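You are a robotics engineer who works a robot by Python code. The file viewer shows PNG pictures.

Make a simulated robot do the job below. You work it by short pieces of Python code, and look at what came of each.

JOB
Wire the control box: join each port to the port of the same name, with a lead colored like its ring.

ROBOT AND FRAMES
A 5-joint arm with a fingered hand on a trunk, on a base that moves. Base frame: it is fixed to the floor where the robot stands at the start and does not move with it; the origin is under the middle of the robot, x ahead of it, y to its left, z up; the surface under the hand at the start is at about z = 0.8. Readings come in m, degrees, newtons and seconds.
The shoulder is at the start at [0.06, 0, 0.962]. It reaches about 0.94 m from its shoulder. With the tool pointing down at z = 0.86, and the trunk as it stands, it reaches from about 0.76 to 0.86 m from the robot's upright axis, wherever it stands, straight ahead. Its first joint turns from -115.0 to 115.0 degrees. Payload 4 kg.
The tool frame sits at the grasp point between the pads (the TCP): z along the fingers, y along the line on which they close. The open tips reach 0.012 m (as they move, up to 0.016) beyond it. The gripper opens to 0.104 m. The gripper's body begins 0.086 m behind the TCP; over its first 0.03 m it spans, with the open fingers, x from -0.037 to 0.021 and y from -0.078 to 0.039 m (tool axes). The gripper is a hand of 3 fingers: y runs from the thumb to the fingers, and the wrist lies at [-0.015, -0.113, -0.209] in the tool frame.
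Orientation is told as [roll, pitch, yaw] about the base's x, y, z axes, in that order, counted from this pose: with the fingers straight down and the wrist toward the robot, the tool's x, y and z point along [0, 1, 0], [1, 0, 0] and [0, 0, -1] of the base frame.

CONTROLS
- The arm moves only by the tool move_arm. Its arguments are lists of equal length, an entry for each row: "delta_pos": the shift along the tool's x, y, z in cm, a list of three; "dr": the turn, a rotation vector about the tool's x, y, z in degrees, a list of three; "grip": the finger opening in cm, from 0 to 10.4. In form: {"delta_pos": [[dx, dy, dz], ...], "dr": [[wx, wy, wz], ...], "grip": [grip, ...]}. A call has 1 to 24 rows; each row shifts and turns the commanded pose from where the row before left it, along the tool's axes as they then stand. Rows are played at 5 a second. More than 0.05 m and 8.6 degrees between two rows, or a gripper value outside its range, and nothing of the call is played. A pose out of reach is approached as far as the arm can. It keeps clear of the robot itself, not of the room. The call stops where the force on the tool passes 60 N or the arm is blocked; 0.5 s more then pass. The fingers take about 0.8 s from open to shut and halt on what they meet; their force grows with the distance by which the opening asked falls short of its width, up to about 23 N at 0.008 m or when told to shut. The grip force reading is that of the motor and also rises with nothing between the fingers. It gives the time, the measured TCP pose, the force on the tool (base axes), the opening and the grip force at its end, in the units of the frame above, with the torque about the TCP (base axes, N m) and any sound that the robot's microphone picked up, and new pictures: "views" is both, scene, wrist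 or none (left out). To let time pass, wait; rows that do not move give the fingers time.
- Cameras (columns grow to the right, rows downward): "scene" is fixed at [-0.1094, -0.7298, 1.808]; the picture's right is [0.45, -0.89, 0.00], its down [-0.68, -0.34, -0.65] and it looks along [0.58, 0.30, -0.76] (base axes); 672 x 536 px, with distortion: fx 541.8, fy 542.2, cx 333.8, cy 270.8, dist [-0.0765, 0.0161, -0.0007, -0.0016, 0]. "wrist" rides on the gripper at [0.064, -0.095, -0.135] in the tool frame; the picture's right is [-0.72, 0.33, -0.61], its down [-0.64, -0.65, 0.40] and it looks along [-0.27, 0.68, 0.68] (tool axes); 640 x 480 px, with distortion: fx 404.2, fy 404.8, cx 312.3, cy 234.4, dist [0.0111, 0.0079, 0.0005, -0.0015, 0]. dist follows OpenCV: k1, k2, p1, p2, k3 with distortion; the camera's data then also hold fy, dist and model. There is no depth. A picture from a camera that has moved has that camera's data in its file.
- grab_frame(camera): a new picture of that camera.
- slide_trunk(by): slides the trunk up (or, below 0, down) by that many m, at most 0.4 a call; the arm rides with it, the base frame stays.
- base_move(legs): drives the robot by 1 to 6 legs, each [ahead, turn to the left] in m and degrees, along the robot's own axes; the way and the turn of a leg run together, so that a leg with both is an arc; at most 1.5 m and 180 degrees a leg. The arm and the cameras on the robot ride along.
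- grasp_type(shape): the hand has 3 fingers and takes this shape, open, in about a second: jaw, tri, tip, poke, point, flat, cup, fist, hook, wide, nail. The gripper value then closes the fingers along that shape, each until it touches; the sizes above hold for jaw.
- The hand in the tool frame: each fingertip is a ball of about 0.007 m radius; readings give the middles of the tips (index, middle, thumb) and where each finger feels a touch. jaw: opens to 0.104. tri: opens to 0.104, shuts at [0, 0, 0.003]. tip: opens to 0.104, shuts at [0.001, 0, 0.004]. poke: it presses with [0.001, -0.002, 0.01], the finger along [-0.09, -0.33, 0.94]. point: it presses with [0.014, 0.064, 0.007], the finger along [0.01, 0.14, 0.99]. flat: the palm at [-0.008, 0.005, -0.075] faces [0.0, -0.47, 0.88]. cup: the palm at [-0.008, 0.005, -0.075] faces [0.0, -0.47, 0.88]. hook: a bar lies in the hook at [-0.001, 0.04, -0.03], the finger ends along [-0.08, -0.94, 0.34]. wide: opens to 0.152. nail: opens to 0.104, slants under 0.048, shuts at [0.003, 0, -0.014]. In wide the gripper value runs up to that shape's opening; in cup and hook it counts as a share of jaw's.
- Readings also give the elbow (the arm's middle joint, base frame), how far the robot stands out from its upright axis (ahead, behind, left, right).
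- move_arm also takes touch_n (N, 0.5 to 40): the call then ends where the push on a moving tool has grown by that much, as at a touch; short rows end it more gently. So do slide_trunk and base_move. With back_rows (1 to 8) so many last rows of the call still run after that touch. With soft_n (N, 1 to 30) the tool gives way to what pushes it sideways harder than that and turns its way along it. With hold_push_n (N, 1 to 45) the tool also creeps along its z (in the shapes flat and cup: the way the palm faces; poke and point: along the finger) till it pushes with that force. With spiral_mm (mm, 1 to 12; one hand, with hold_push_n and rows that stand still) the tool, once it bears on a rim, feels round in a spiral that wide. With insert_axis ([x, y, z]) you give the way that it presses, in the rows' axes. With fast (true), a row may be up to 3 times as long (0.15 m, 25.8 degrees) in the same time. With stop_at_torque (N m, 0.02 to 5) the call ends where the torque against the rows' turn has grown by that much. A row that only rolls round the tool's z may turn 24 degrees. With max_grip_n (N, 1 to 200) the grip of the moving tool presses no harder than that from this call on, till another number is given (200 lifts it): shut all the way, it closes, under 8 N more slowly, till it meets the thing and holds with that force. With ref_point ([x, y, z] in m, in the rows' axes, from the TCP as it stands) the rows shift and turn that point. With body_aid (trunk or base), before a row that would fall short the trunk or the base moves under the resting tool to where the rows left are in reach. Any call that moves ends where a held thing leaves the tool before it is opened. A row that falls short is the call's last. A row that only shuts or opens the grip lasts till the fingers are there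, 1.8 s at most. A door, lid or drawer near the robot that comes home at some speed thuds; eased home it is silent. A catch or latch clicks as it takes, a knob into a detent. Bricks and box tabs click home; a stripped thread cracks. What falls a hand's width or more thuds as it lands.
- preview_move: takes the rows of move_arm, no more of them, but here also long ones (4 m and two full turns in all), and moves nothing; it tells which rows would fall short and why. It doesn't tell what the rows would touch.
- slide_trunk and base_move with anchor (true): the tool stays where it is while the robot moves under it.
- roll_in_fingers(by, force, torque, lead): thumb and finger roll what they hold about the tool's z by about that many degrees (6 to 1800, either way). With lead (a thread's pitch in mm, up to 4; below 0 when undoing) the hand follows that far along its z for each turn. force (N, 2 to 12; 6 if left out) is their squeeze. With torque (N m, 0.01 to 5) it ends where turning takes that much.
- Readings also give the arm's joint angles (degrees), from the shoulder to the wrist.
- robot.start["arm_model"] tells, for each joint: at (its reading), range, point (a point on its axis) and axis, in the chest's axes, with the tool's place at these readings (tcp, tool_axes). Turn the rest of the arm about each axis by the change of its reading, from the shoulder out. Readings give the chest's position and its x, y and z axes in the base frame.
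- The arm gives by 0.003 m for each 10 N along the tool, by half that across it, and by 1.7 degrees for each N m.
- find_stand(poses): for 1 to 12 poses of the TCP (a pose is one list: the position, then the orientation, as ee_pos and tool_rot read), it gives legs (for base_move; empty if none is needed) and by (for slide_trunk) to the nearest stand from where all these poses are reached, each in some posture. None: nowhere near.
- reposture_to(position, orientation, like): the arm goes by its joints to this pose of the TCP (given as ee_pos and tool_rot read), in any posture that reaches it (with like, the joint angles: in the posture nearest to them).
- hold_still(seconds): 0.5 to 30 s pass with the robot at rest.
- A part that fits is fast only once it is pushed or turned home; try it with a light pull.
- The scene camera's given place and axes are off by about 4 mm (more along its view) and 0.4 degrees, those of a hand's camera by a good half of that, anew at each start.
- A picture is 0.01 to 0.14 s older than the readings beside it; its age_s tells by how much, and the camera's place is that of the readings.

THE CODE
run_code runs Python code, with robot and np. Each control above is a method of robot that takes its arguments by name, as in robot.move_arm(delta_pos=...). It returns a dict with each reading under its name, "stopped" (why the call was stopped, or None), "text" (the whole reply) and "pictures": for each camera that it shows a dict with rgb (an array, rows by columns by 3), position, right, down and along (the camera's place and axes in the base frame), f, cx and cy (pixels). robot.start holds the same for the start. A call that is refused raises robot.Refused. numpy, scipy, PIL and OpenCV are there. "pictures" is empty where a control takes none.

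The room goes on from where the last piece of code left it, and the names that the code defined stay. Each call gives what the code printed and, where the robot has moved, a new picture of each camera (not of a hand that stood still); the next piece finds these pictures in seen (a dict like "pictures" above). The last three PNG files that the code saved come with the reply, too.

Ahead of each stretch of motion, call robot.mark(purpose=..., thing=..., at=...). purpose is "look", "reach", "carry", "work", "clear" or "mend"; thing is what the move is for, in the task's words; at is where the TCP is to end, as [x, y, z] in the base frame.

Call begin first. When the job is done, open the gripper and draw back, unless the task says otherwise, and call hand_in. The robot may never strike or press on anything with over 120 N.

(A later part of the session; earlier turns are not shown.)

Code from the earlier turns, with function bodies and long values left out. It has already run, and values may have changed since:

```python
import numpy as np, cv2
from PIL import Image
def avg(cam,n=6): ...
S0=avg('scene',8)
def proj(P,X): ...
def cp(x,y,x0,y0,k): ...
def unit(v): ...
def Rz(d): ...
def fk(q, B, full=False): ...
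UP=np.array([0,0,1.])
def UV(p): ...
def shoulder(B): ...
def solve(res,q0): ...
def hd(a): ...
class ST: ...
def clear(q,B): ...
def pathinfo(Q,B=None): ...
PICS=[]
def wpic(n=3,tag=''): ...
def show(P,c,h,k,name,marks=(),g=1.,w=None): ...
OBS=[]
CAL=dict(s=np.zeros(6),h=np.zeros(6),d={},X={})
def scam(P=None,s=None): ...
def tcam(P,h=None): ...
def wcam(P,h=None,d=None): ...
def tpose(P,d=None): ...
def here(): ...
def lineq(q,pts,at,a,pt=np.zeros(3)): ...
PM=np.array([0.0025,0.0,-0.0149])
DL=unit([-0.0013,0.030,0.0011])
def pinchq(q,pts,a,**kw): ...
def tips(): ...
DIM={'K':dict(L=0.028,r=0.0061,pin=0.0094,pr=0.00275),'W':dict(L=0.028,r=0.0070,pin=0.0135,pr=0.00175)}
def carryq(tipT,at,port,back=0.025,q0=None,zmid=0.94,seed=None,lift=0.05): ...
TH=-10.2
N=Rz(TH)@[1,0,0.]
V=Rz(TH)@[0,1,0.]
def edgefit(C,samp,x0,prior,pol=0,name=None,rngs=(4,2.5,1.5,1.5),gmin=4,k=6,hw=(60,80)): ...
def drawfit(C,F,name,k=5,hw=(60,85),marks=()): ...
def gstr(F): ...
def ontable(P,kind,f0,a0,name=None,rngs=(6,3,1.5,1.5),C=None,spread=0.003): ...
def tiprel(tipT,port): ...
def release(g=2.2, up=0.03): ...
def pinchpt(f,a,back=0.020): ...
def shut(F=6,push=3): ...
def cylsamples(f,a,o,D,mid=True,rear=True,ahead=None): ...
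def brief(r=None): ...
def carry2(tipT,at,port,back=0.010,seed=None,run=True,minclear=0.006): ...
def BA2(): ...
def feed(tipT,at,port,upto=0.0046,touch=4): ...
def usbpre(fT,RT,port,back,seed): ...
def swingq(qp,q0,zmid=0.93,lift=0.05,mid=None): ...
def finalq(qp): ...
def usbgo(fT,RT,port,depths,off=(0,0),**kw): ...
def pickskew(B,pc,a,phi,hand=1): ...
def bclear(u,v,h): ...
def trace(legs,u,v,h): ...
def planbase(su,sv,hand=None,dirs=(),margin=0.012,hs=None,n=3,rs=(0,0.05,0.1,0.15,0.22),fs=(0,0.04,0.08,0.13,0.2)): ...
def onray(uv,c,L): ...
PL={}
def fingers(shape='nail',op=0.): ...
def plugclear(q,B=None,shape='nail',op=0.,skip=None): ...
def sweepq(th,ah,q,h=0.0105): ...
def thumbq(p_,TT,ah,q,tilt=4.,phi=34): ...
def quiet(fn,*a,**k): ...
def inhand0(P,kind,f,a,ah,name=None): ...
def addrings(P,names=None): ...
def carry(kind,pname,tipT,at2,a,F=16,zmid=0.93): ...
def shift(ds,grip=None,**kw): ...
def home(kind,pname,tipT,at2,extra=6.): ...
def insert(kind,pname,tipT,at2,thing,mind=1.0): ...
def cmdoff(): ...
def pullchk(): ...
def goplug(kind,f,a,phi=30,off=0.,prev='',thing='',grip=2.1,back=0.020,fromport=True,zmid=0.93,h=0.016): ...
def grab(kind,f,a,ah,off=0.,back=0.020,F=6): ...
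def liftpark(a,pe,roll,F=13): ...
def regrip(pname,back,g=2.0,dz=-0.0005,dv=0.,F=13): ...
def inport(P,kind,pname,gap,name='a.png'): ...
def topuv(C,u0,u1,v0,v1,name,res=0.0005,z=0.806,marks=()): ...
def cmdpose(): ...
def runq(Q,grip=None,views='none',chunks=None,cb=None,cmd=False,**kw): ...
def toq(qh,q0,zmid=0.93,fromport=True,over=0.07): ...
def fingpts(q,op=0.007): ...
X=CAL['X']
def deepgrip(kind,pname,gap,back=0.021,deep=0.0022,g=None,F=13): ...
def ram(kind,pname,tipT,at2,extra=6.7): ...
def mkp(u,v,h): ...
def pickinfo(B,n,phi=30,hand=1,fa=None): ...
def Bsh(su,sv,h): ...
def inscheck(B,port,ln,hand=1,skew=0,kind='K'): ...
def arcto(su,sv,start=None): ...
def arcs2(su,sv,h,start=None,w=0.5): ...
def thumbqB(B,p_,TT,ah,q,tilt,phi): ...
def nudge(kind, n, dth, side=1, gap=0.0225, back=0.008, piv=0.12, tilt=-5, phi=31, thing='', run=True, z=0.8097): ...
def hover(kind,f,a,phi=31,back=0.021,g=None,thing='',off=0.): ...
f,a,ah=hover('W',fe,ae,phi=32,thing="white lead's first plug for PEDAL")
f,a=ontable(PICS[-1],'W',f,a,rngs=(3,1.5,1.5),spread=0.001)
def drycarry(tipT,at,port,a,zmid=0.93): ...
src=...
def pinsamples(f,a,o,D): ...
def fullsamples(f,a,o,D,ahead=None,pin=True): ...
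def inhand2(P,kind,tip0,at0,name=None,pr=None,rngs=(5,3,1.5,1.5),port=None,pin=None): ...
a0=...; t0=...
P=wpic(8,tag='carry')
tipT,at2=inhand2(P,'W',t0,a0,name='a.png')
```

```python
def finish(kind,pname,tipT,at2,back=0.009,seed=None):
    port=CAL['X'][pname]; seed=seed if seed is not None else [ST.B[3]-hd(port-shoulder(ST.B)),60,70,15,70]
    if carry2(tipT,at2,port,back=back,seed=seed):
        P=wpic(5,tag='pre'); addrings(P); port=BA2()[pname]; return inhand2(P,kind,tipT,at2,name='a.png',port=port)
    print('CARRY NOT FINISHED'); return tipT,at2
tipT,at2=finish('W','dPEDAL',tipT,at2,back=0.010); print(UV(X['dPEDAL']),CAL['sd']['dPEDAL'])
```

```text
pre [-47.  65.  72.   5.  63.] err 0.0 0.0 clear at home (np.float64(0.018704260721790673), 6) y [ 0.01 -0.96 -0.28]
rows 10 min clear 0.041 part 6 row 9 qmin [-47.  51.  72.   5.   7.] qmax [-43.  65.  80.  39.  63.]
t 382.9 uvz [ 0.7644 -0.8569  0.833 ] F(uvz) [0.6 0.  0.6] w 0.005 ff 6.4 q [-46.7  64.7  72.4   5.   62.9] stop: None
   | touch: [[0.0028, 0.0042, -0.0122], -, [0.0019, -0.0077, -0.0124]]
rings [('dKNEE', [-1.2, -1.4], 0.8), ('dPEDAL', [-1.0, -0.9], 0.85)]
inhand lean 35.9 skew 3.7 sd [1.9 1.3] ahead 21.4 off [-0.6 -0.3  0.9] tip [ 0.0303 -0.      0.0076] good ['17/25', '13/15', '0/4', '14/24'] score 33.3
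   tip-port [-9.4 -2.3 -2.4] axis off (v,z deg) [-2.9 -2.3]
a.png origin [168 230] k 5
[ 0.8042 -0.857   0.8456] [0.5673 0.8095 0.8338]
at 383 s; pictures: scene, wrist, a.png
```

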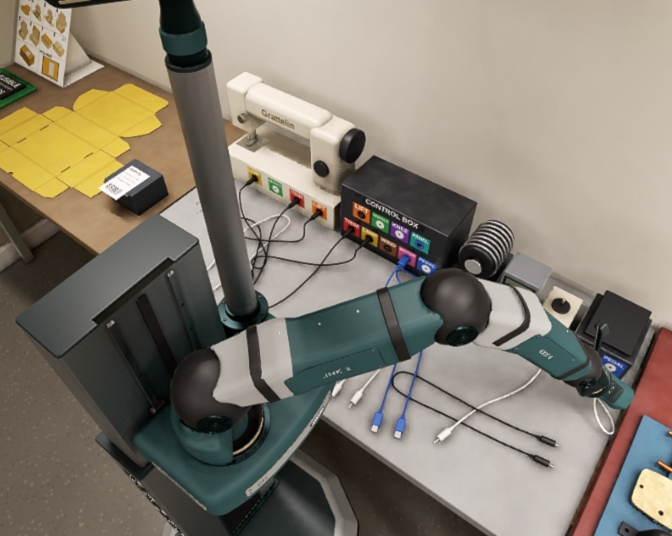

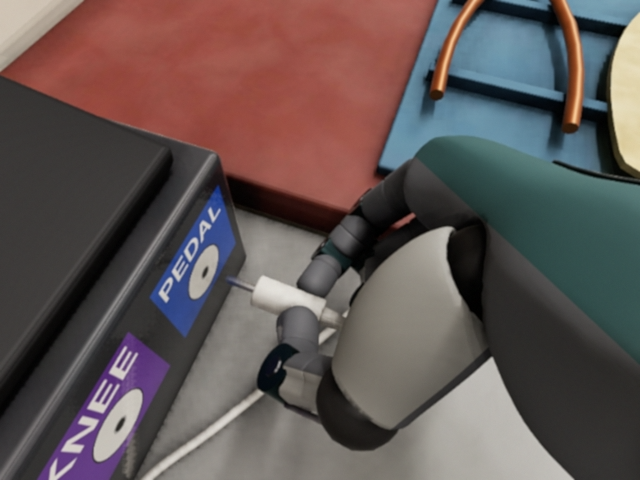

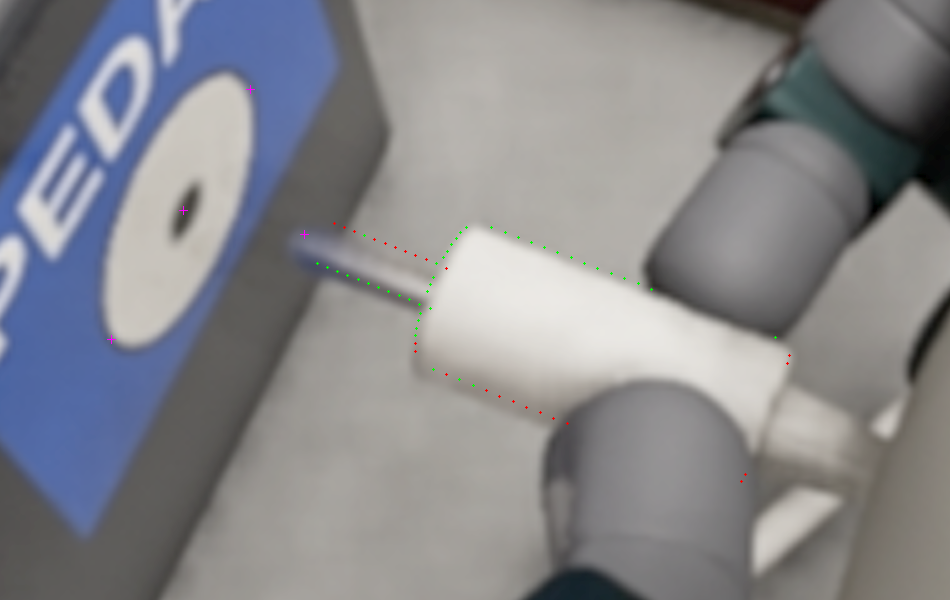

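```python
src='''
def inhandW(P,tip0,at0,tipuv,name='a.png',port=None,pr=3.,kind='W'):
    C=tcam(P); D=DIM[kind]; ft=np.array(P['r']['fingertips']); mid=(ft[0]+ft[2])/2; dl=unit(ft[0]-ft[2])
    f0=tip0-at0*D['pin']; e1=unit(np.cross(at0,[0,1,0])); e2=np.cross(e1,at0); ah=(f0-mid)@at0
    def get(x): return f0+x[:3]/1000, unit(at0+np.radians(x[3])*e1+np.radians(x[4])*e2)
    def prior(x):
        f,a=get(x); c=f+a*((mid-f)@a); return np.r_[(c-mid)@dl/0.0005,np.cross(c-mid,dl)/0.003,x[3]/pr,x[4]/pr,(proj(C,f+a*D['pin'])[0]-tipuv)/[0.8,0.35]]
    F=edgefit(C,lambda x:fullsamples(*get(x),C['position'],D,ahead=ah,pin=False),np.zeros(6),prior,pol=0,rngs=(2.5,1.5,1.2,1.2),gmin=2)
    f,a=get(F['x']); c=f+a*((mid-f)@a); tip=f+a*D['pin']
    print('inhandW lean %.1f skew %.1f'%(np.degrees(np.arctan2(a[2],abs(a[0]))),np.degrees(np.arcsin(a[1]))),'sd',F['sd'][3:5].round(1),'ahead %.1f'%((f-mid)@a*1000),'off',((c-mid)*1000).round(1),'tip',tip,'good',gstr(F),'score %.1f'%F['score'],'bias %.2f'%F['x'][-1])
    mk_=[proj(C,tip)[0]]; ST.score=F['score']
    if port is not None:
        p,R=tpose(P); print('   tip-port',(UV(p+R@tip-port)*1000).round(1),'axis off (v,z deg)',np.degrees(UV(R@a)[1:]).round(1)); mk_+=list(proj(wcam(P),[port,port+V*.012,port-V*.012]))
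    if name: drawfit(C,F,name,marks=mk_,hw=(60,95))
    return tip,a
'''
exec(src); open('lib30.py','w').write(src)
P=PICS[-1]; a0=unit([np.cos(np.radians(33.5)),0.01,np.sin(np.radians(33.5))]); t0=np.array([0.0309,-0.0026,0.0055])
inhandW(PICS[-2],t0,a0,cp(292,241,168,231,5),name='b.png')
tipT,at2=inhandW(P,t0,a0,cp(290,243,168,230,5),port=X['dPEDAL'])
print([(o[0],o[1],o[2].round(1)) for o in OBS if o[1] in('dPEDAL','dKNEE')]); print(CAL['d'][P['id']])
```

```text
inhandW lean 32.6 skew -0.0 sd [1.  0.7] ahead 20.8 off [-0.8 -0.3  1.2] tip [ 0.0308 -0.0023  0.006 ] good ['13/25', '12/15', '2/4'] score 23.9 bias 0.36
b.png origin [179 235] k 5
inhandW lean 29.2 skew -1.6 sd [1.  0.7] ahead 20.9 off [-1.1 -0.2  2. ] tip [ 0.0316 -0.0031  0.0051] good ['23/25', '11/15', '3/4'] score 28.9 bias 0.53
   tip-port [-9.8 -0.   1.1] axis off (v,z deg) [0.5 5.5]
a.png origin [178 235] k 5
[('s', 'dKNEE', array([582.5, 352.4])), ('s', 'dPEDAL', array([609.7, 367. ])), (34, 'dKNEE', array([392.1,  27.6])), (34, 'dPEDAL', array([419.5,  20.2])), (98, 'dKNEE', array([119.8, 422.9])), (98, 'dPEDAL', array([204.1, 271.5]))]
[-0.268   0.0977 -0.0992 -0.0013  0.0003  0.0034]
at 383 s; pictures: b.png, a.png
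```

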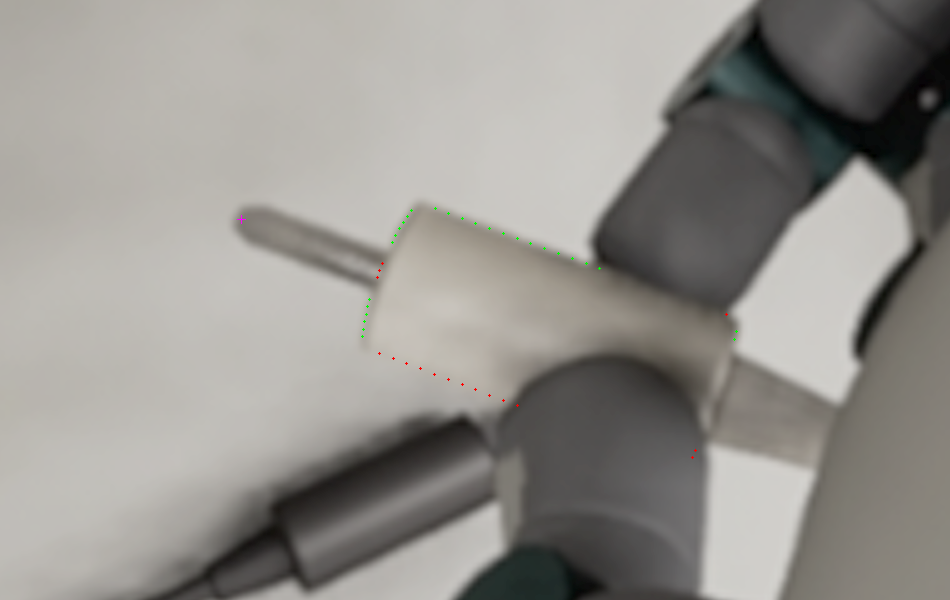

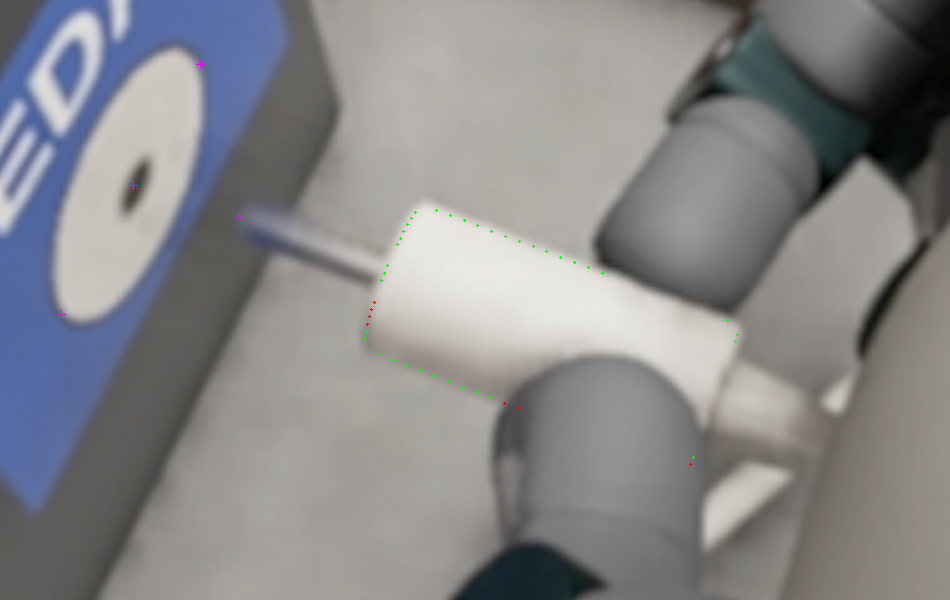

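```python
tipT=np.array([0.0312,-0.0027,0.0055]); at2=unit([np.cos(np.radians(31.5)),-0.01,np.sin(np.radians(31.5))])
port=X['dPEDAL']
robot.mark(purpose="work",thing="white lead's first plug into the pedal's PEDAL port",at=(port-N*0.018).tolist())
r=feed(tipT,at2,port+UP*0.0003,upto=0.0085,touch=4)
P=wpic(5,tag='fed'); t3,a3=inhand2(P,'W',tipT,at2,name='b.png',port=port,pin=False,rngs=(3,1.5,1.2))
```

```text
t 386.1 uvz [ 0.7782 -0.8563  0.8333] F(uvz) [-2.3 -0.6 -0.8] w 0.0056 ff 13.0 q [-47.4  67.   64.9  14.6  63.5] stop: stopped in row 11: the force on the tool changed by as much as was asked
   | touch: [[0.0042, 0.0034, -0.0098], -, [0.0039, -0.008, -0.0106]]
tip-port (if not slid) [ 3.5 -0.4 -0.8]
inhand lean 27.6 skew -4.8 sd [1.5 1. ] ahead 19.8 off [-1.1 -0.1  2.2] tip [ 0.0318 -0.0048  0.0039] good ['23/25', '13/15', '2/4'] score 29.0
   tip-port [4.1 1.1 2.3] axis off (v,z deg) [3.2 5. ]
b.png origin [180 235] k 5
at 386 s; pictures: scene, wrist, b.png
```

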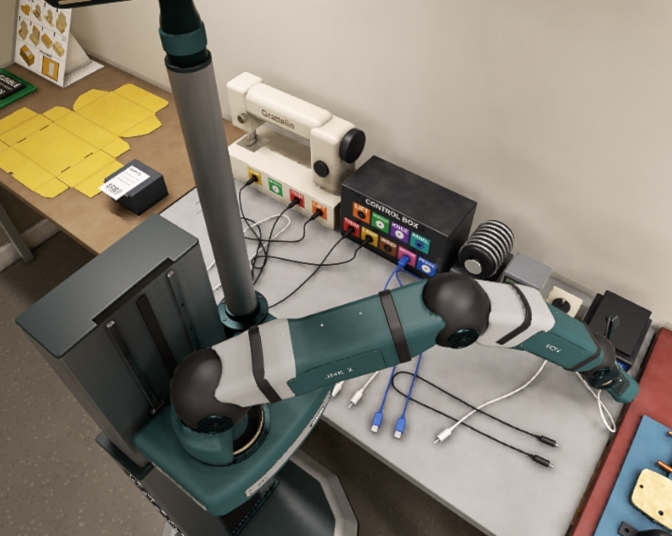

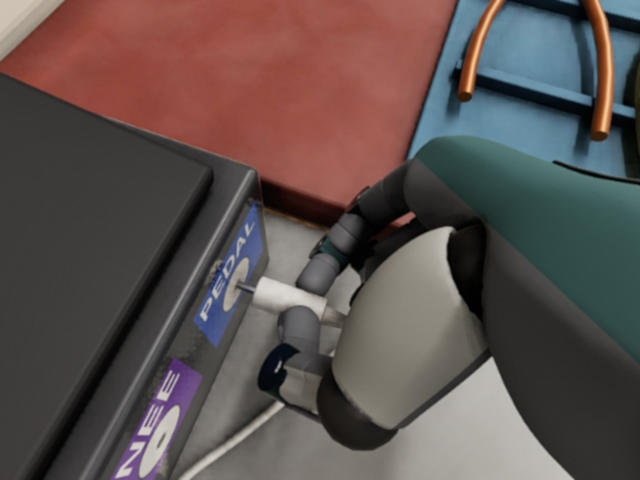

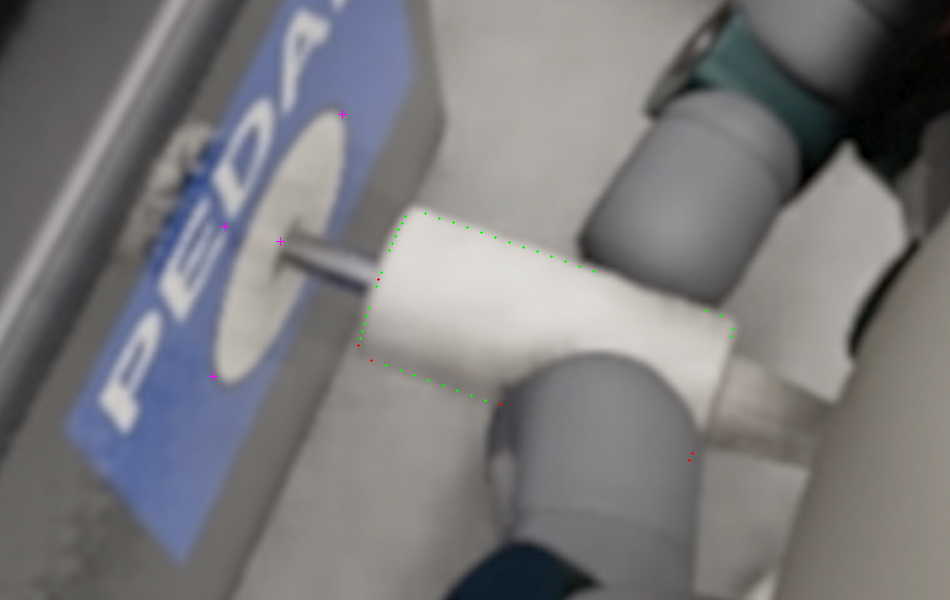

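```python
print(home('W','dPEDAL',tipT,at2,extra=5.))
```

```text
t 388.2 uvz [ 0.7894 -0.8548  0.8351] F(uvz) [-7.9 -0.1 -0.2] w 0.0054 ff 12.9 q [-48.   68.7  61.1  17.4  64.3] stop: None
   | touch: [[0.0039, 0.0054, -0.0088], -, [0.0031, -0.0081, -0.0114]]
tip-port [14.7  0.8  1.2]
a.png origin 215 250 k 5
False
at 388 s; pictures: scene, wrist, a.png
```

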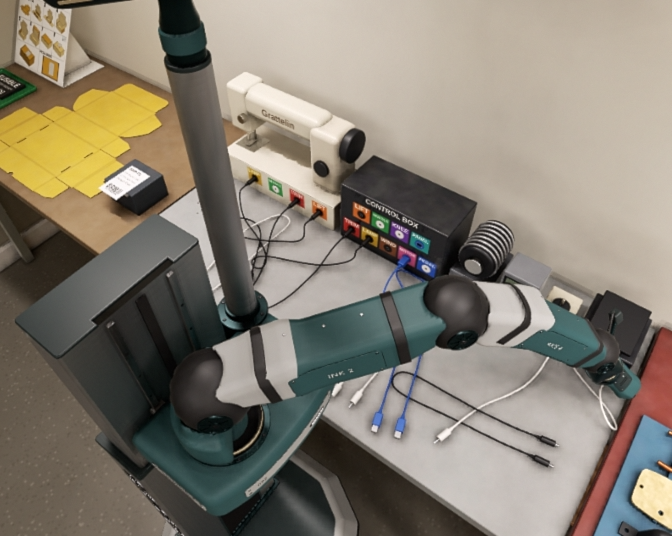

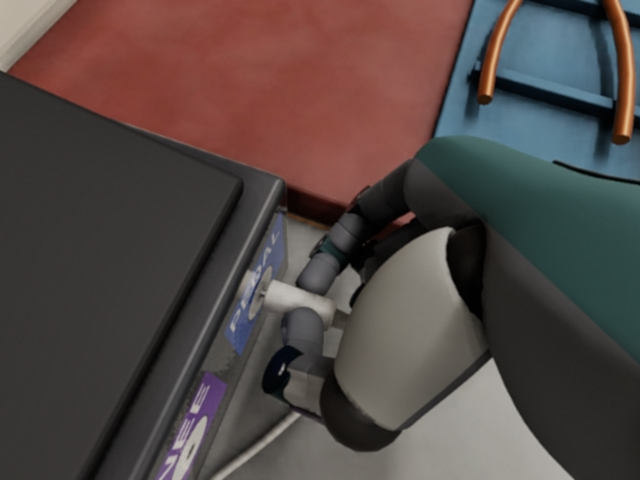

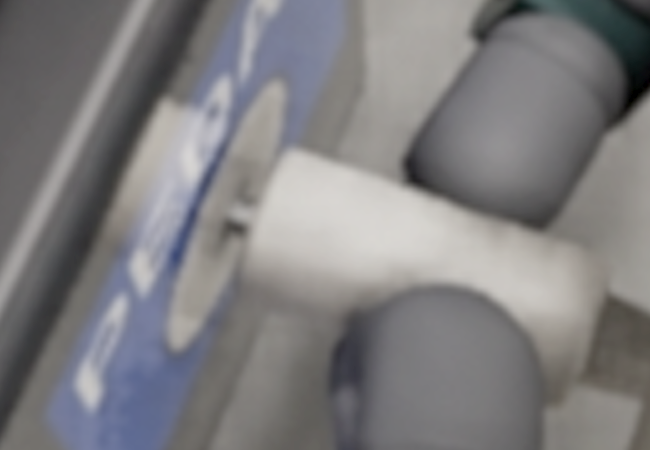

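```python
t3,a3=inhand2(PICS[-1],'W',tipT-at2*0.004,at2,port=X['dPEDAL'],pin=False,rngs=(3,1.5,1.2)); gap=DIM['W']['pin']-tiprel(t3,X['dPEDAL'])[0]/1000; print(gap)
src=open('lib27.py').read().replace("return inhand2(P,kind,R.T@(port+N*(DIM[kind]['pin']-gap)-p),R.T@N,name='b.png',port=port)","return inhand2(P,kind,R.T@(port+N*(DIM[kind]['pin']-gap)-p),R.T@N,name='b.png',port=port,pin=False,rngs=(3.5,2,1.2))").replace("{'K':2.0,'W':2.2}[kind]","2.0")
src=src[:src.find('def ram')]; exec(src); open('lib31.py','w').write(src)
tipT,at2=deepgrip('W','dPEDAL',np.clip(gap,0.002,0.004),back=0.022)
```

```text
inhand lean 29.9 skew -2.8 sd [1.5 1. ] ahead 15.8 off [-1.2  0.2  2.1] tip [ 0.0275 -0.003   0.0028] good ['14/24', '10/15', '2/4'] score 22.1
   tip-port [10.9  1.4  1.6] axis off (v,z deg) [1.8 2. ]
0.0028000000000000004
regrip shift [-5.1  2.7 -4.8]
t 390.8 uvz [ 0.7843 -0.8535  0.8304] F(uvz) [ 0.  -0.1  0.7] w 0.0201 ff 0.1 q [-47.9  68.1  63.1  15.9  64.1] stop: None
   | touch: [-, [-0.0097, -0.0004, -0.0244], -]
err [-0.7 -1.6  0.2]
t 391.9 uvz [ 0.7862 -0.8526  0.8295] F(uvz) [-0.  -2.6  0.3] w 0.0081 ff 12.7 q [-47.9  68.   63.5  15.3  64.1] stop: None
   | meanF(uvz) [-0.7 -0.9  1. ]
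   | touch: [[0.0046, 0.0053, -0.0134], [-0.0092, 0.001, -0.0256], [0.0016, -0.0086, -0.0149]]
inhand lean 28.1 skew 0.2 sd [1.4 1.1] ahead 21.1 off [ 1.6  0.2 -3. ] tip [ 0.0357 -0.0022 -0.0018] good ['10/24', '11/15', '4/4'] score 18.4
   tip-port [11.9  0.2  3.7] axis off (v,z deg) [-1.6  2.9]
b.png origin [181 223] k 5
at 392 s; pictures: scene, wrist, b.png
```

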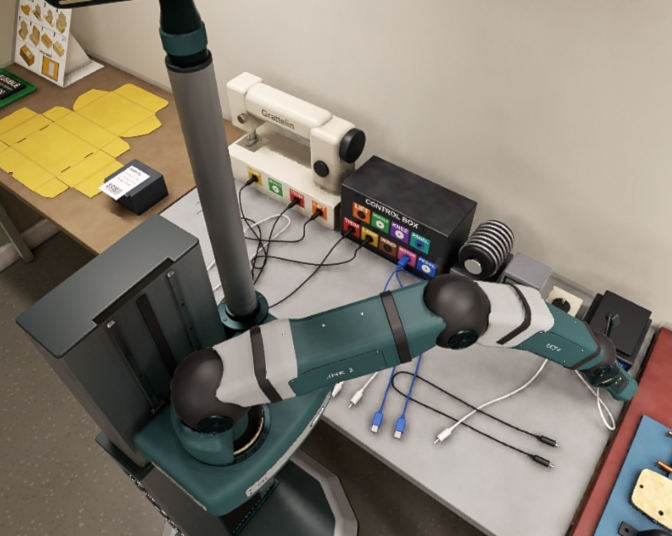

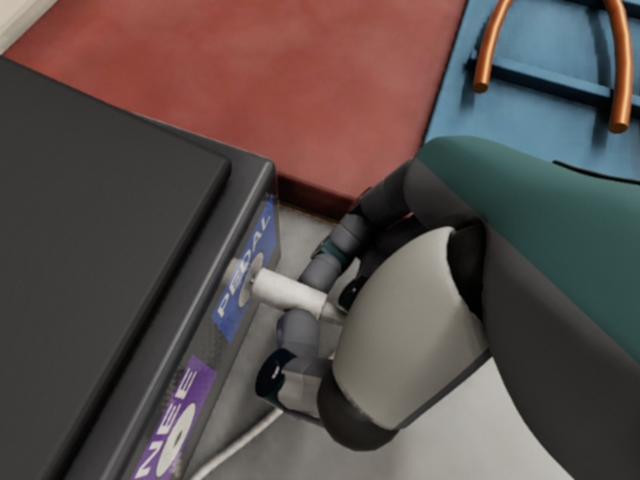

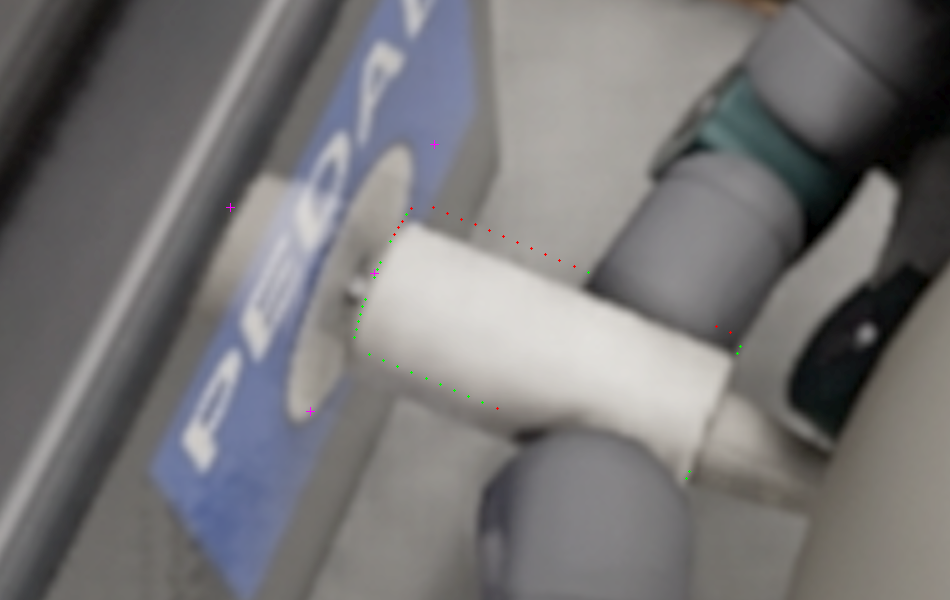

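```python
p,R=here(); print(ram('W','dPEDAL',tipT,R.T@N,extra=7.3))
S=avg('scene',4); a_=show(S0,(600,335),60,4,None,w=70); b_=show(S,(600,335),60,4,None,w=70); Image.fromarray(np.hstack([a_,b_])).save('b.png')
```

```text
t 393.3 uvz [ 0.7894 -0.8528  0.8314] F(uvz) [-12.1  -4.8   0.1] w 0.0072 ff 13.7 q [-48.2  68.8  61.7  16.6  65. ] stop: None
   | touch: [[0.0061, 0.0053, -0.0132], -, [0.0005, -0.0068, -0.0159]]
   | heard: snap
t 394.3 uvz [ 0.7871 -0.8534  0.8322] F(uvz) [ 3.  -2.7 -0.7] w 0.0062 ff 12.6 q [-47.9  68.   63.2  15.8  64.4] stop: None
   | meanF(uvz) [ 2.7 -2.9 -0.6]
   | touch: [[0.0057, 0.0061, -0.0129], -, [0.0031, -0.0071, -0.0145]]
a.png origin 200 240 k 5
True
at 394 s; pictures: scene, wrist, a.png, b.png
```

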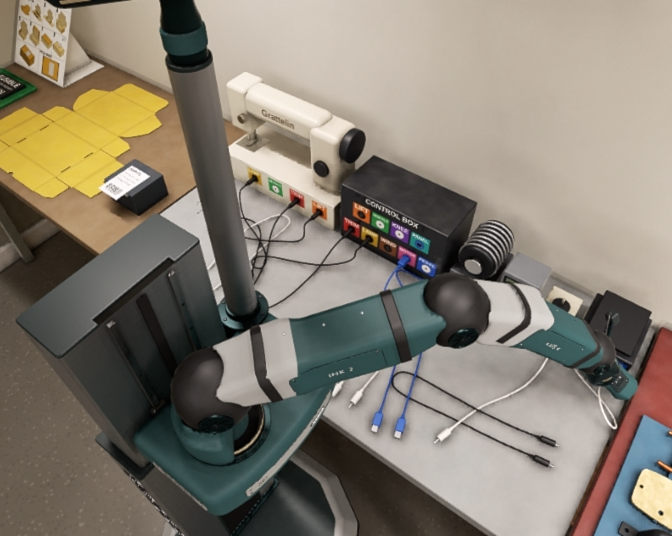

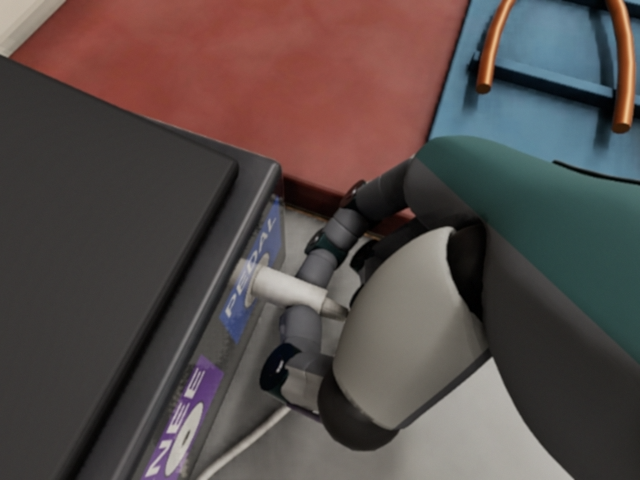

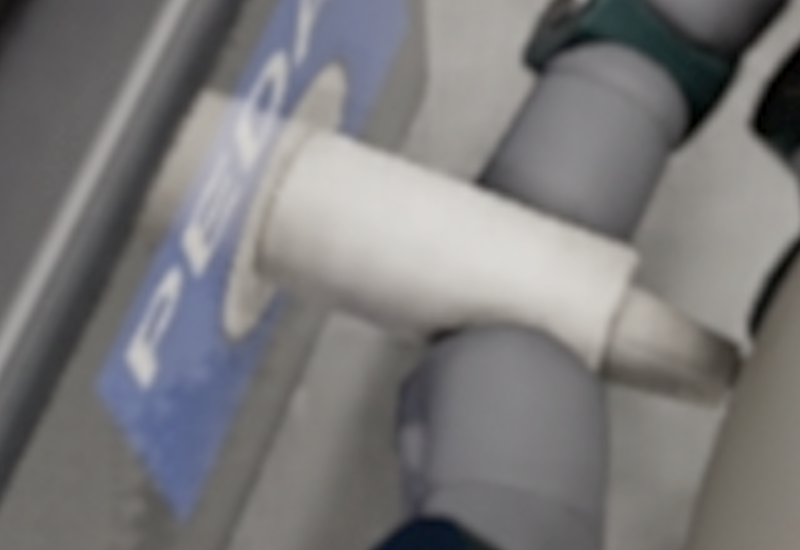

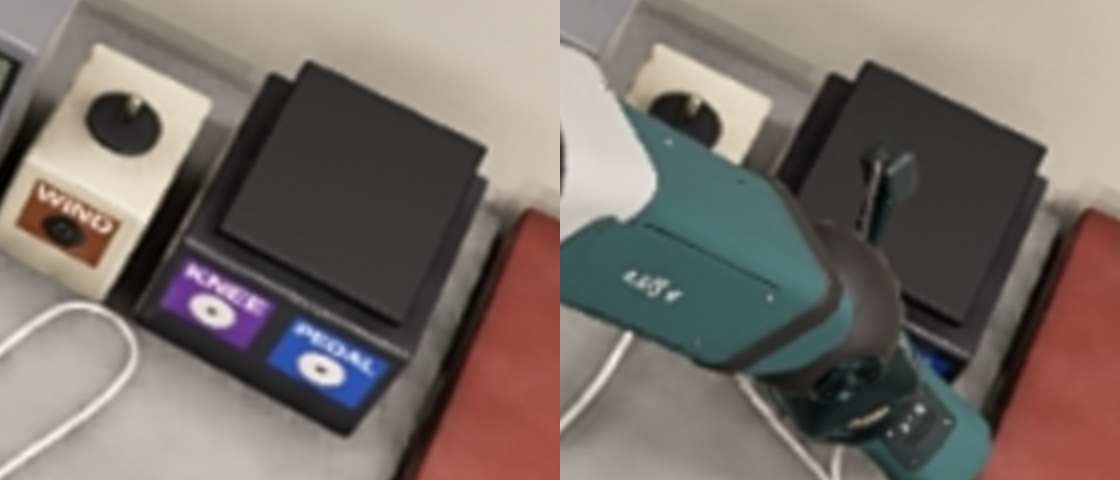

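```python
C=scam(S); PL['W3a']=ontable(None,'W',*PL['W3a'],C=C,rngs=(2.5,1.5,1),spread=0.004); print(UV(PL['W3a'][0]),hd(PL['W3a'][1])-TH)
topuv(C,0.38,0.84,-0.95,-0.40,'a.png',res=0.0005,marks=[PL['W3a'][0]])
for dth in (18,22,26):
    Qa,Qn,fe,ae=quiet(nudge,'W','W3a',dth); print(dth,UV(fe).round(3),(hd(ae)-TH)%360,pickskew(ST.B,pinchpt(fe,ae),ae,32)[1:])
```

```text
ontable front [ 0.3554 -0.7179  0.8072] moved [-2.2  1.2] hd 153.9 pitch -0.9 good ['42/44', '15/15', '0/4'] score 49.1
[ 0.4769 -0.6436  0.8072] 164.09486244061557
18 [ 0.472 -0.681  0.807] 182.09486244061557 (np.float64(4.063285635378595e-13), np.float64(12.970951017067136))
22 [ 0.473 -0.689  0.807] 186.09486244061557 (np.float64(2.4915237644760782e-11), np.float64(8.287791421552242))
26 [ 0.474 -0.698  0.807] 190.09486244061557 (np.float64(4.735326736964337e-12), np.float64(3.6700702479441247))
at 394 s; pictures: a.png
```

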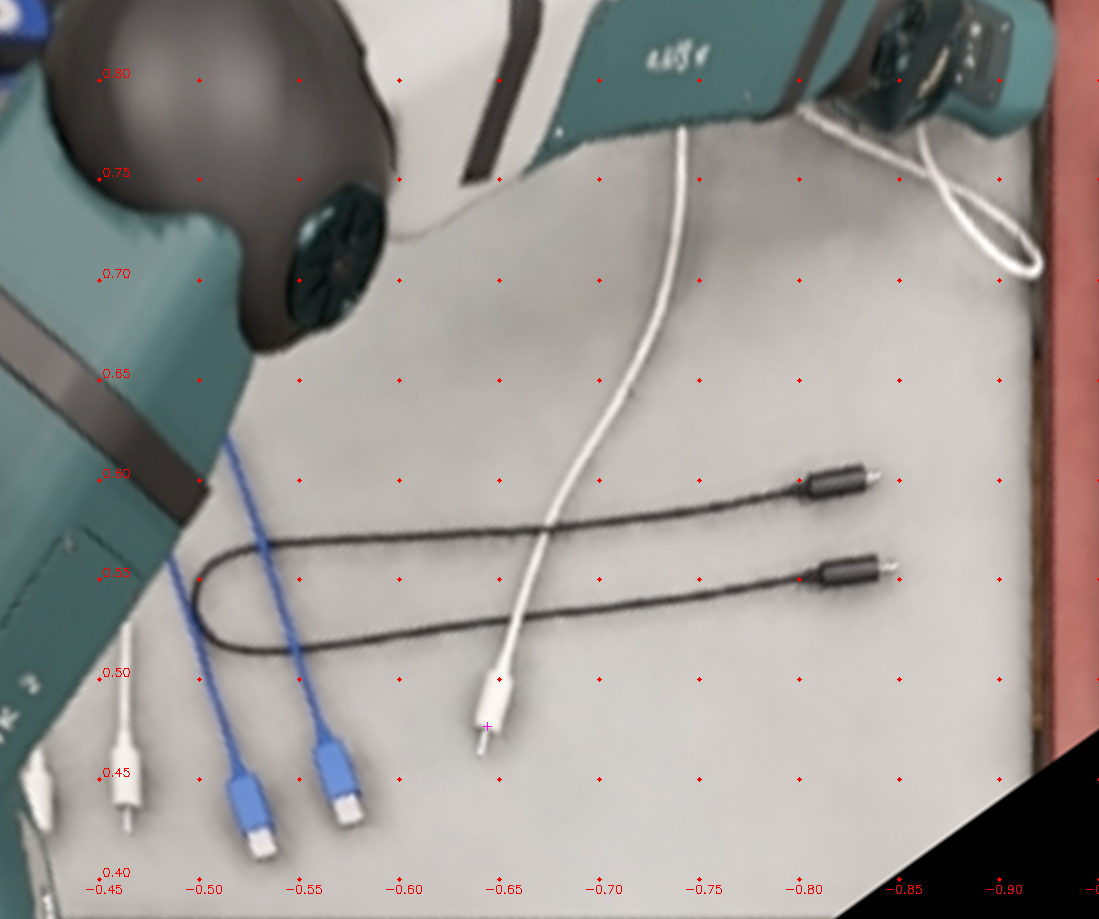

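```python
src='''
def steer(kind,n,dth,side=1,gap=0.019,back=0.008,piv=0.12,phi=32,z=0.8112,step=0.007):
    # nails nearly shut astride the plug; side=1: the index pushes it toward the thumb's side
    f,a=PL[n]; nrm=np.cross(a,UP)*side; rr=0.0125 if side>0 else 0.0142; TT=np.array([0.0027,0.0185,-0.0148]) if side>0 else np.array([0.002,-0.0195,-0.0152])
    c=f-a*piv; s0=f-a*back+nrm*gap; s1=f-a*back+nrm*rr; s0[2]=s1[2]=z
    rot=lambda p,t: c+Rz(t*side)@(p-c)
    fe=rot(f,dth); ae=Rz(dth*side)@a
    q_,e,sk=pickskew(ST.B,pinchpt(fe,ae),ae,phi); ahs=Rz(sk)@ae; print('after steering: front',UV(fe).round(3),'hd %.0f skew %.1f e %.1f'%((hd(ae)-TH)%360,sk,e))
    def tq(p_,q):
        def res(q):
            P,R=fk(q,ST.B); d=R@DL; return np.r_[(P+R@TT-p_)*1000,d[2]*100,(R[:,2]@unit(np.cross(UP,d)*np.sign(np.cross(UP,d)@ahs))-np.sin(np.radians(phi)))*100]
        return solve(res,q)[0]
    qh=tq(s0+UP*0.018,q_)
    m=max(2,int(np.radians(dth)*piv/step)); pts=[s0+UP*0.009,s0+UP*0.002,(s0+s1)/2]+[rot(s1,t) for t in np.linspace(0,dth,m+1)[1:]]
    pts+=[rot(s1,dth)]
    q=qh; Q=[]
    for p_ in pts: q=tq(p_,q); Q.append(q)
    return qh,np.array(Q),fe,ae
def leave(qh,prev,thing,g=2.3,zmid=0.93,at=None):
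    Qr=release(); Q=np.r_[Qr,toq(qh,Qr[-1],zmid=zmid)]; pathinfo(Q[4:]); n=len(Q); n1=max(n-22,min(12,n-6))
    robot.mark(purpose="clear",thing=prev,at=fk(Q[n1-1],ST.B)[0].tolist()); runq(Q[:n1],grip=[2.0]*n1); wpic(tag='retreat')
    robot.mark(purpose="reach",thing=thing,at=fk(qh,ST.B)[0].tolist()); runq(Q[n1:],grip=[g]*(n-n1)); brief(); return wpic(tag='pregrasp')
def lowgrab(kind,f,a,phi=32,back=0.021,F=6):
    pc=pinchpt(f,a,back); q_,e,sk=pickskew(ST.B,pc,a,phi); ah=Rz(sk)@a; p,R=here(); pn=p+R@PM; d=pn-pc; print('skew %.1f'%sk,'from',(UV(d)*1000).round(1))
    d[2]=0; pts=[pc+d*.7+UP*0.003,pc+d*.25+UP*0.003,pc+UP*0.003]+[pc+UP*h for h in np.arange(0.0022,-0.0061,-0.0012)]
    Q=pinchq(ST.q,pts,ah); r=runq(Q,touch_n=3.5); brief(); t=tips(); print('tips-pc mm',((t[[0,2]]-pc)*1000).round(1).tolist())
    if t[[0,2],2].mean()-pc[2]>0.0027 or np.linalg.norm((t[[0,2]].mean(0)-pc)[:2])>0.004: print('NOT THERE'); return None,None,ah
    shut(F=F); P=wpic(tag='grip'); return (*inhand0(P,kind,f,a,ah,name='a.png'),ah)
'''
exec(src); open('lib32.py','w').write(src)
qh,Qn,fe,ae=steer('W','W3a',26)
for q in (qh,Qn[2],Qn[-1]): print(q.round(),[UV(x).round(3).tolist() for x in fingpts(q,0.008)][0:12:3])
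P=leave(qh,"white lead's plug in the pedal's PEDAL port","white lead's second plug for PEDAL")
PL['W3a']=ontable(P,'W',*PL['W3a'],name='b.png',rngs=(5,3,1.5,1.5),spread=0.002)
```

```text
after steering: front [ 0.474 -0.698  0.807] hd 190 skew 3.7 e 0.0
[ -53.   66.   79.   85. -136.] [[0.488, -0.63, 0.828], [0.484, -0.609, 0.83], [0.504, -0.664, 0.828], [0.512, -0.684, 0.829]]
[ -53.   69.   77.   84. -136.] [[0.487, -0.633, 0.81], [0.483, -0.612, 0.812], [0.502, -0.668, 0.81], [0.511, -0.687, 0.811]]
[ -46.   72.   68.   89. -136.] [[0.478, -0.686, 0.81], [0.476, -0.665, 0.812], [0.489, -0.722, 0.81], [0.495, -0.742, 0.811]]
rows 31 min clear 0.036 part 6 row 30 qmin [ -53.   51.   71.   16. -136.] qmax [-44.  66.  82.  87.  61.]
t 403.9 uvz [ 0.4901 -0.648   0.8129] F(uvz) [-0.3 -0.7 -0.2] w 0.0219 ff 0.1 q [ -52.9   66.1   78.9   84.9 -135.9] stop: None
ontable front [ 0.3532 -0.7179  0.8072] moved [-2.2 -0. ] hd 155.9 pitch 0.2 good ['33/44', '15/15', '0/4'] score 42.2
b.png origin [200 253] k 5
at 404 s; pictures: scene, wrist, b.png
```

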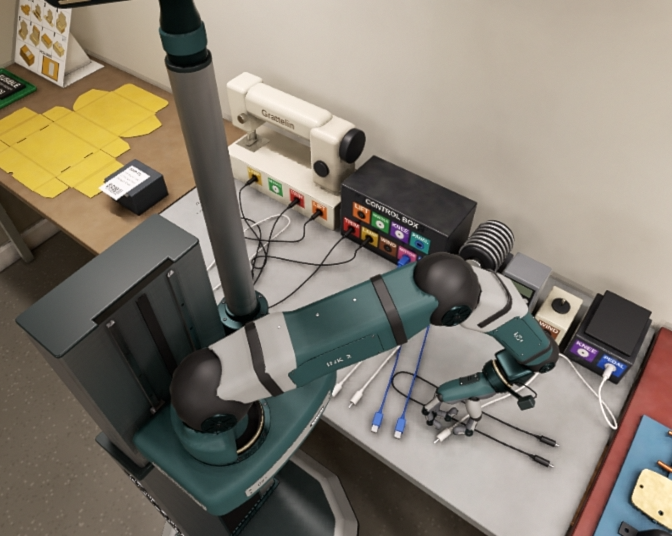

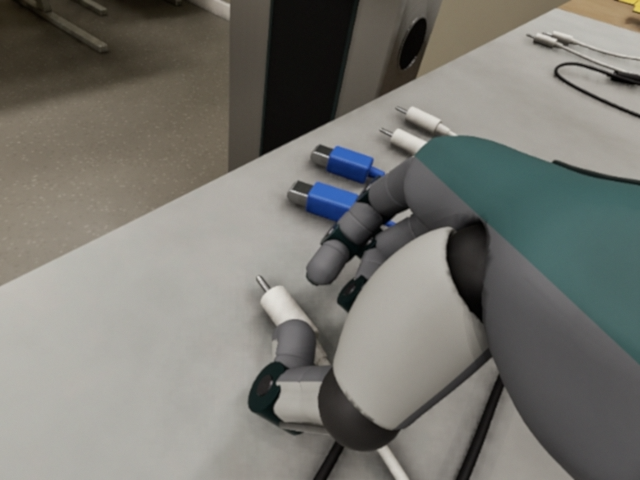

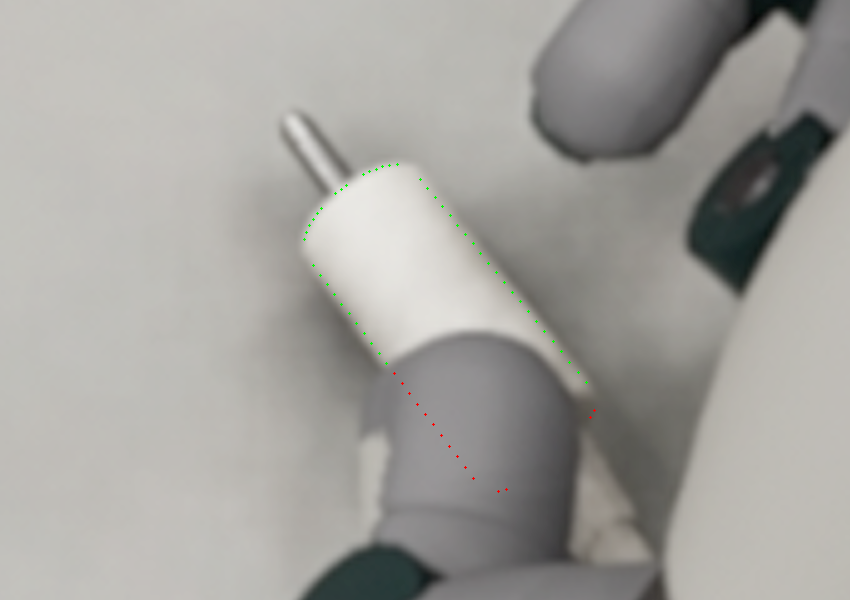

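```python
src=open('lib32.py').read().replace("np.array([0.0027,0.0185,-0.0148]) if side>0 else np.array([0.002,-0.0195,-0.0152])","np.array([0.0024,0.0215,-0.0137]) if side>0 else np.array([0.0019,-0.0226,-0.0154])").replace("r=runq(Q,touch_n=3.5)","r=runq(Q,touch_n=3.5,grip=[2.2]*len(Q))"); exec(src); open('lib32.py','w').write(src)
qh,Qn,fe,ae=steer('W','W3a',24,gap=0.0165,z=0.8118)
Q=np.r_[[qh*0.7+Qn[0]*0.3],Qn]
robot.mark(purpose="work",thing="white lead's second plug for PEDAL, turned square to the pinch",at=fk(Qn[-1],ST.B)[0].tolist())
runq(Q,grip=[3.0]*len(Q),touch_n=5); brief(); print([UV(t) for t in tips()])
P=wpic(tag='sweep1'); fe,ae=ontable(P,'W',fe,ae,name='a.png',rngs=(6,3,2,1.5),spread=0.003); print(UV(fe),hd(ae)-TH)
```

```text
after steering: front [ 0.473 -0.694  0.807] hd 190 skew 3.9 e 0.0
t 407.3 uvz [ 0.4779 -0.6998  0.7967] F(uvz) [-0.3  0.5  0.3] w 0.0298 ff 0.0 q [ -45.9   71.9   68.9   88.9 -136.5] stop: None
[array([ 0.4779, -0.676 ,  0.8107]), array([ 0.5105, -0.698 ,  0.8317]), array([ 0.4884, -0.7214,  0.8091])]
ontable front [ 0.3379 -0.7654  0.8075] moved [-4.9  1.3] hd 176.4 pitch -3.8 good ['41/44', '12/15', '3/4'] score 43.2
a.png origin [226 226] k 5
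[ 0.4681 -0.6935  0.8075] 186.63932514200738
at 407 s; pictures: scene, wrist, a.png
```

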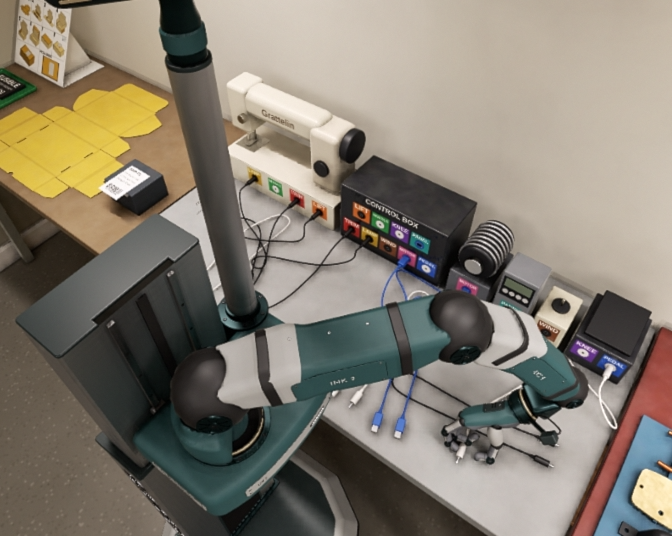

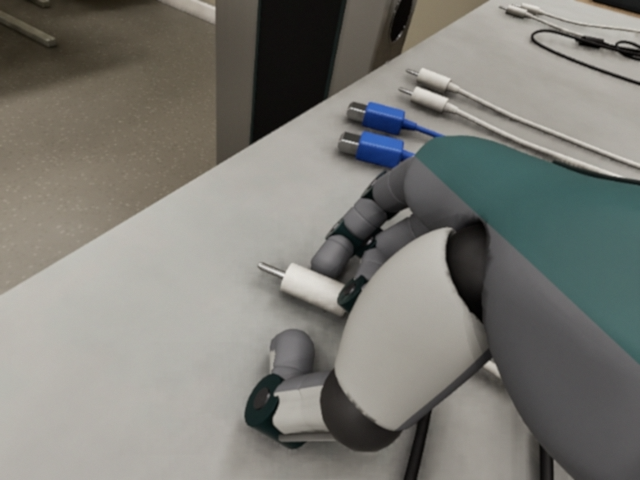

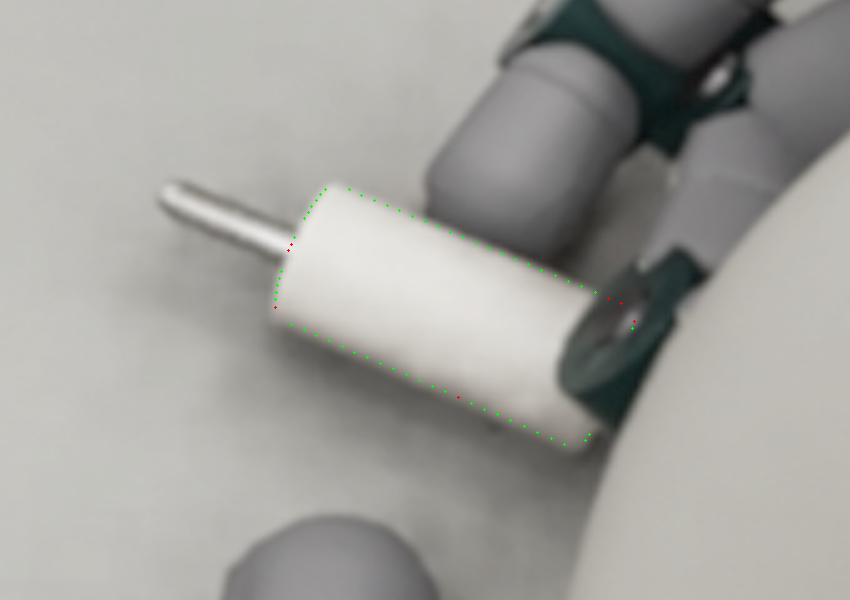

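```python
robot.mark(purpose="reach",thing="white lead's second plug for PEDAL",at=pinchpt(fe,ae,0.021).tolist())
tipT,at2,ah=lowgrab('W',fe,ae)
```

```text
skew 6.9 from [-5.6 -9.6  2. ]
t 409.6 uvz [ 0.4842 -0.6908  0.7947] F(uvz) [-1.1  0.5  3.7] w 0.0223 ff 0.1 q [ -47.5   71.6   69.9   88.1 -136.1] stop: stopped in row 9: the force on the tool changed by as much as was asked
   | touch: [-, -, [-0.0013, -0.0216, -0.0068]]
tips-pc mm [[-0.6, 18.1, -0.5], [2.1, -18.0, -1.0]]
t 410.9 uvz [ 0.4844 -0.6908  0.7948] F(uvz) [-0.3  1.1  1.3] w 0.0094 ff 3.4 q [ -47.5   71.8   69.8   88.2 -136.1] stop: None
   | meanF(uvz) [-0.1 -0.3  1.6]
   | touch: [[0.0038, 0.0045, -0.0135], -, [0.0003, -0.0093, -0.0132]]
[[0.3589, -0.7566, 0.808], [0.3616, -0.78, 0.8096]]
inhand lean 33.1 skew 0.9 sd [1.1 0.7] ahead 22.5 off [-0.4  0.   0.6] tip [ 0.0328 -0.0018  0.0054] good ['22/27', '14/15', '3/4', '14/24'] score 46.2
a.png origin [166 227] k 5
at 411 s; pictures: scene, wrist, a.png
```

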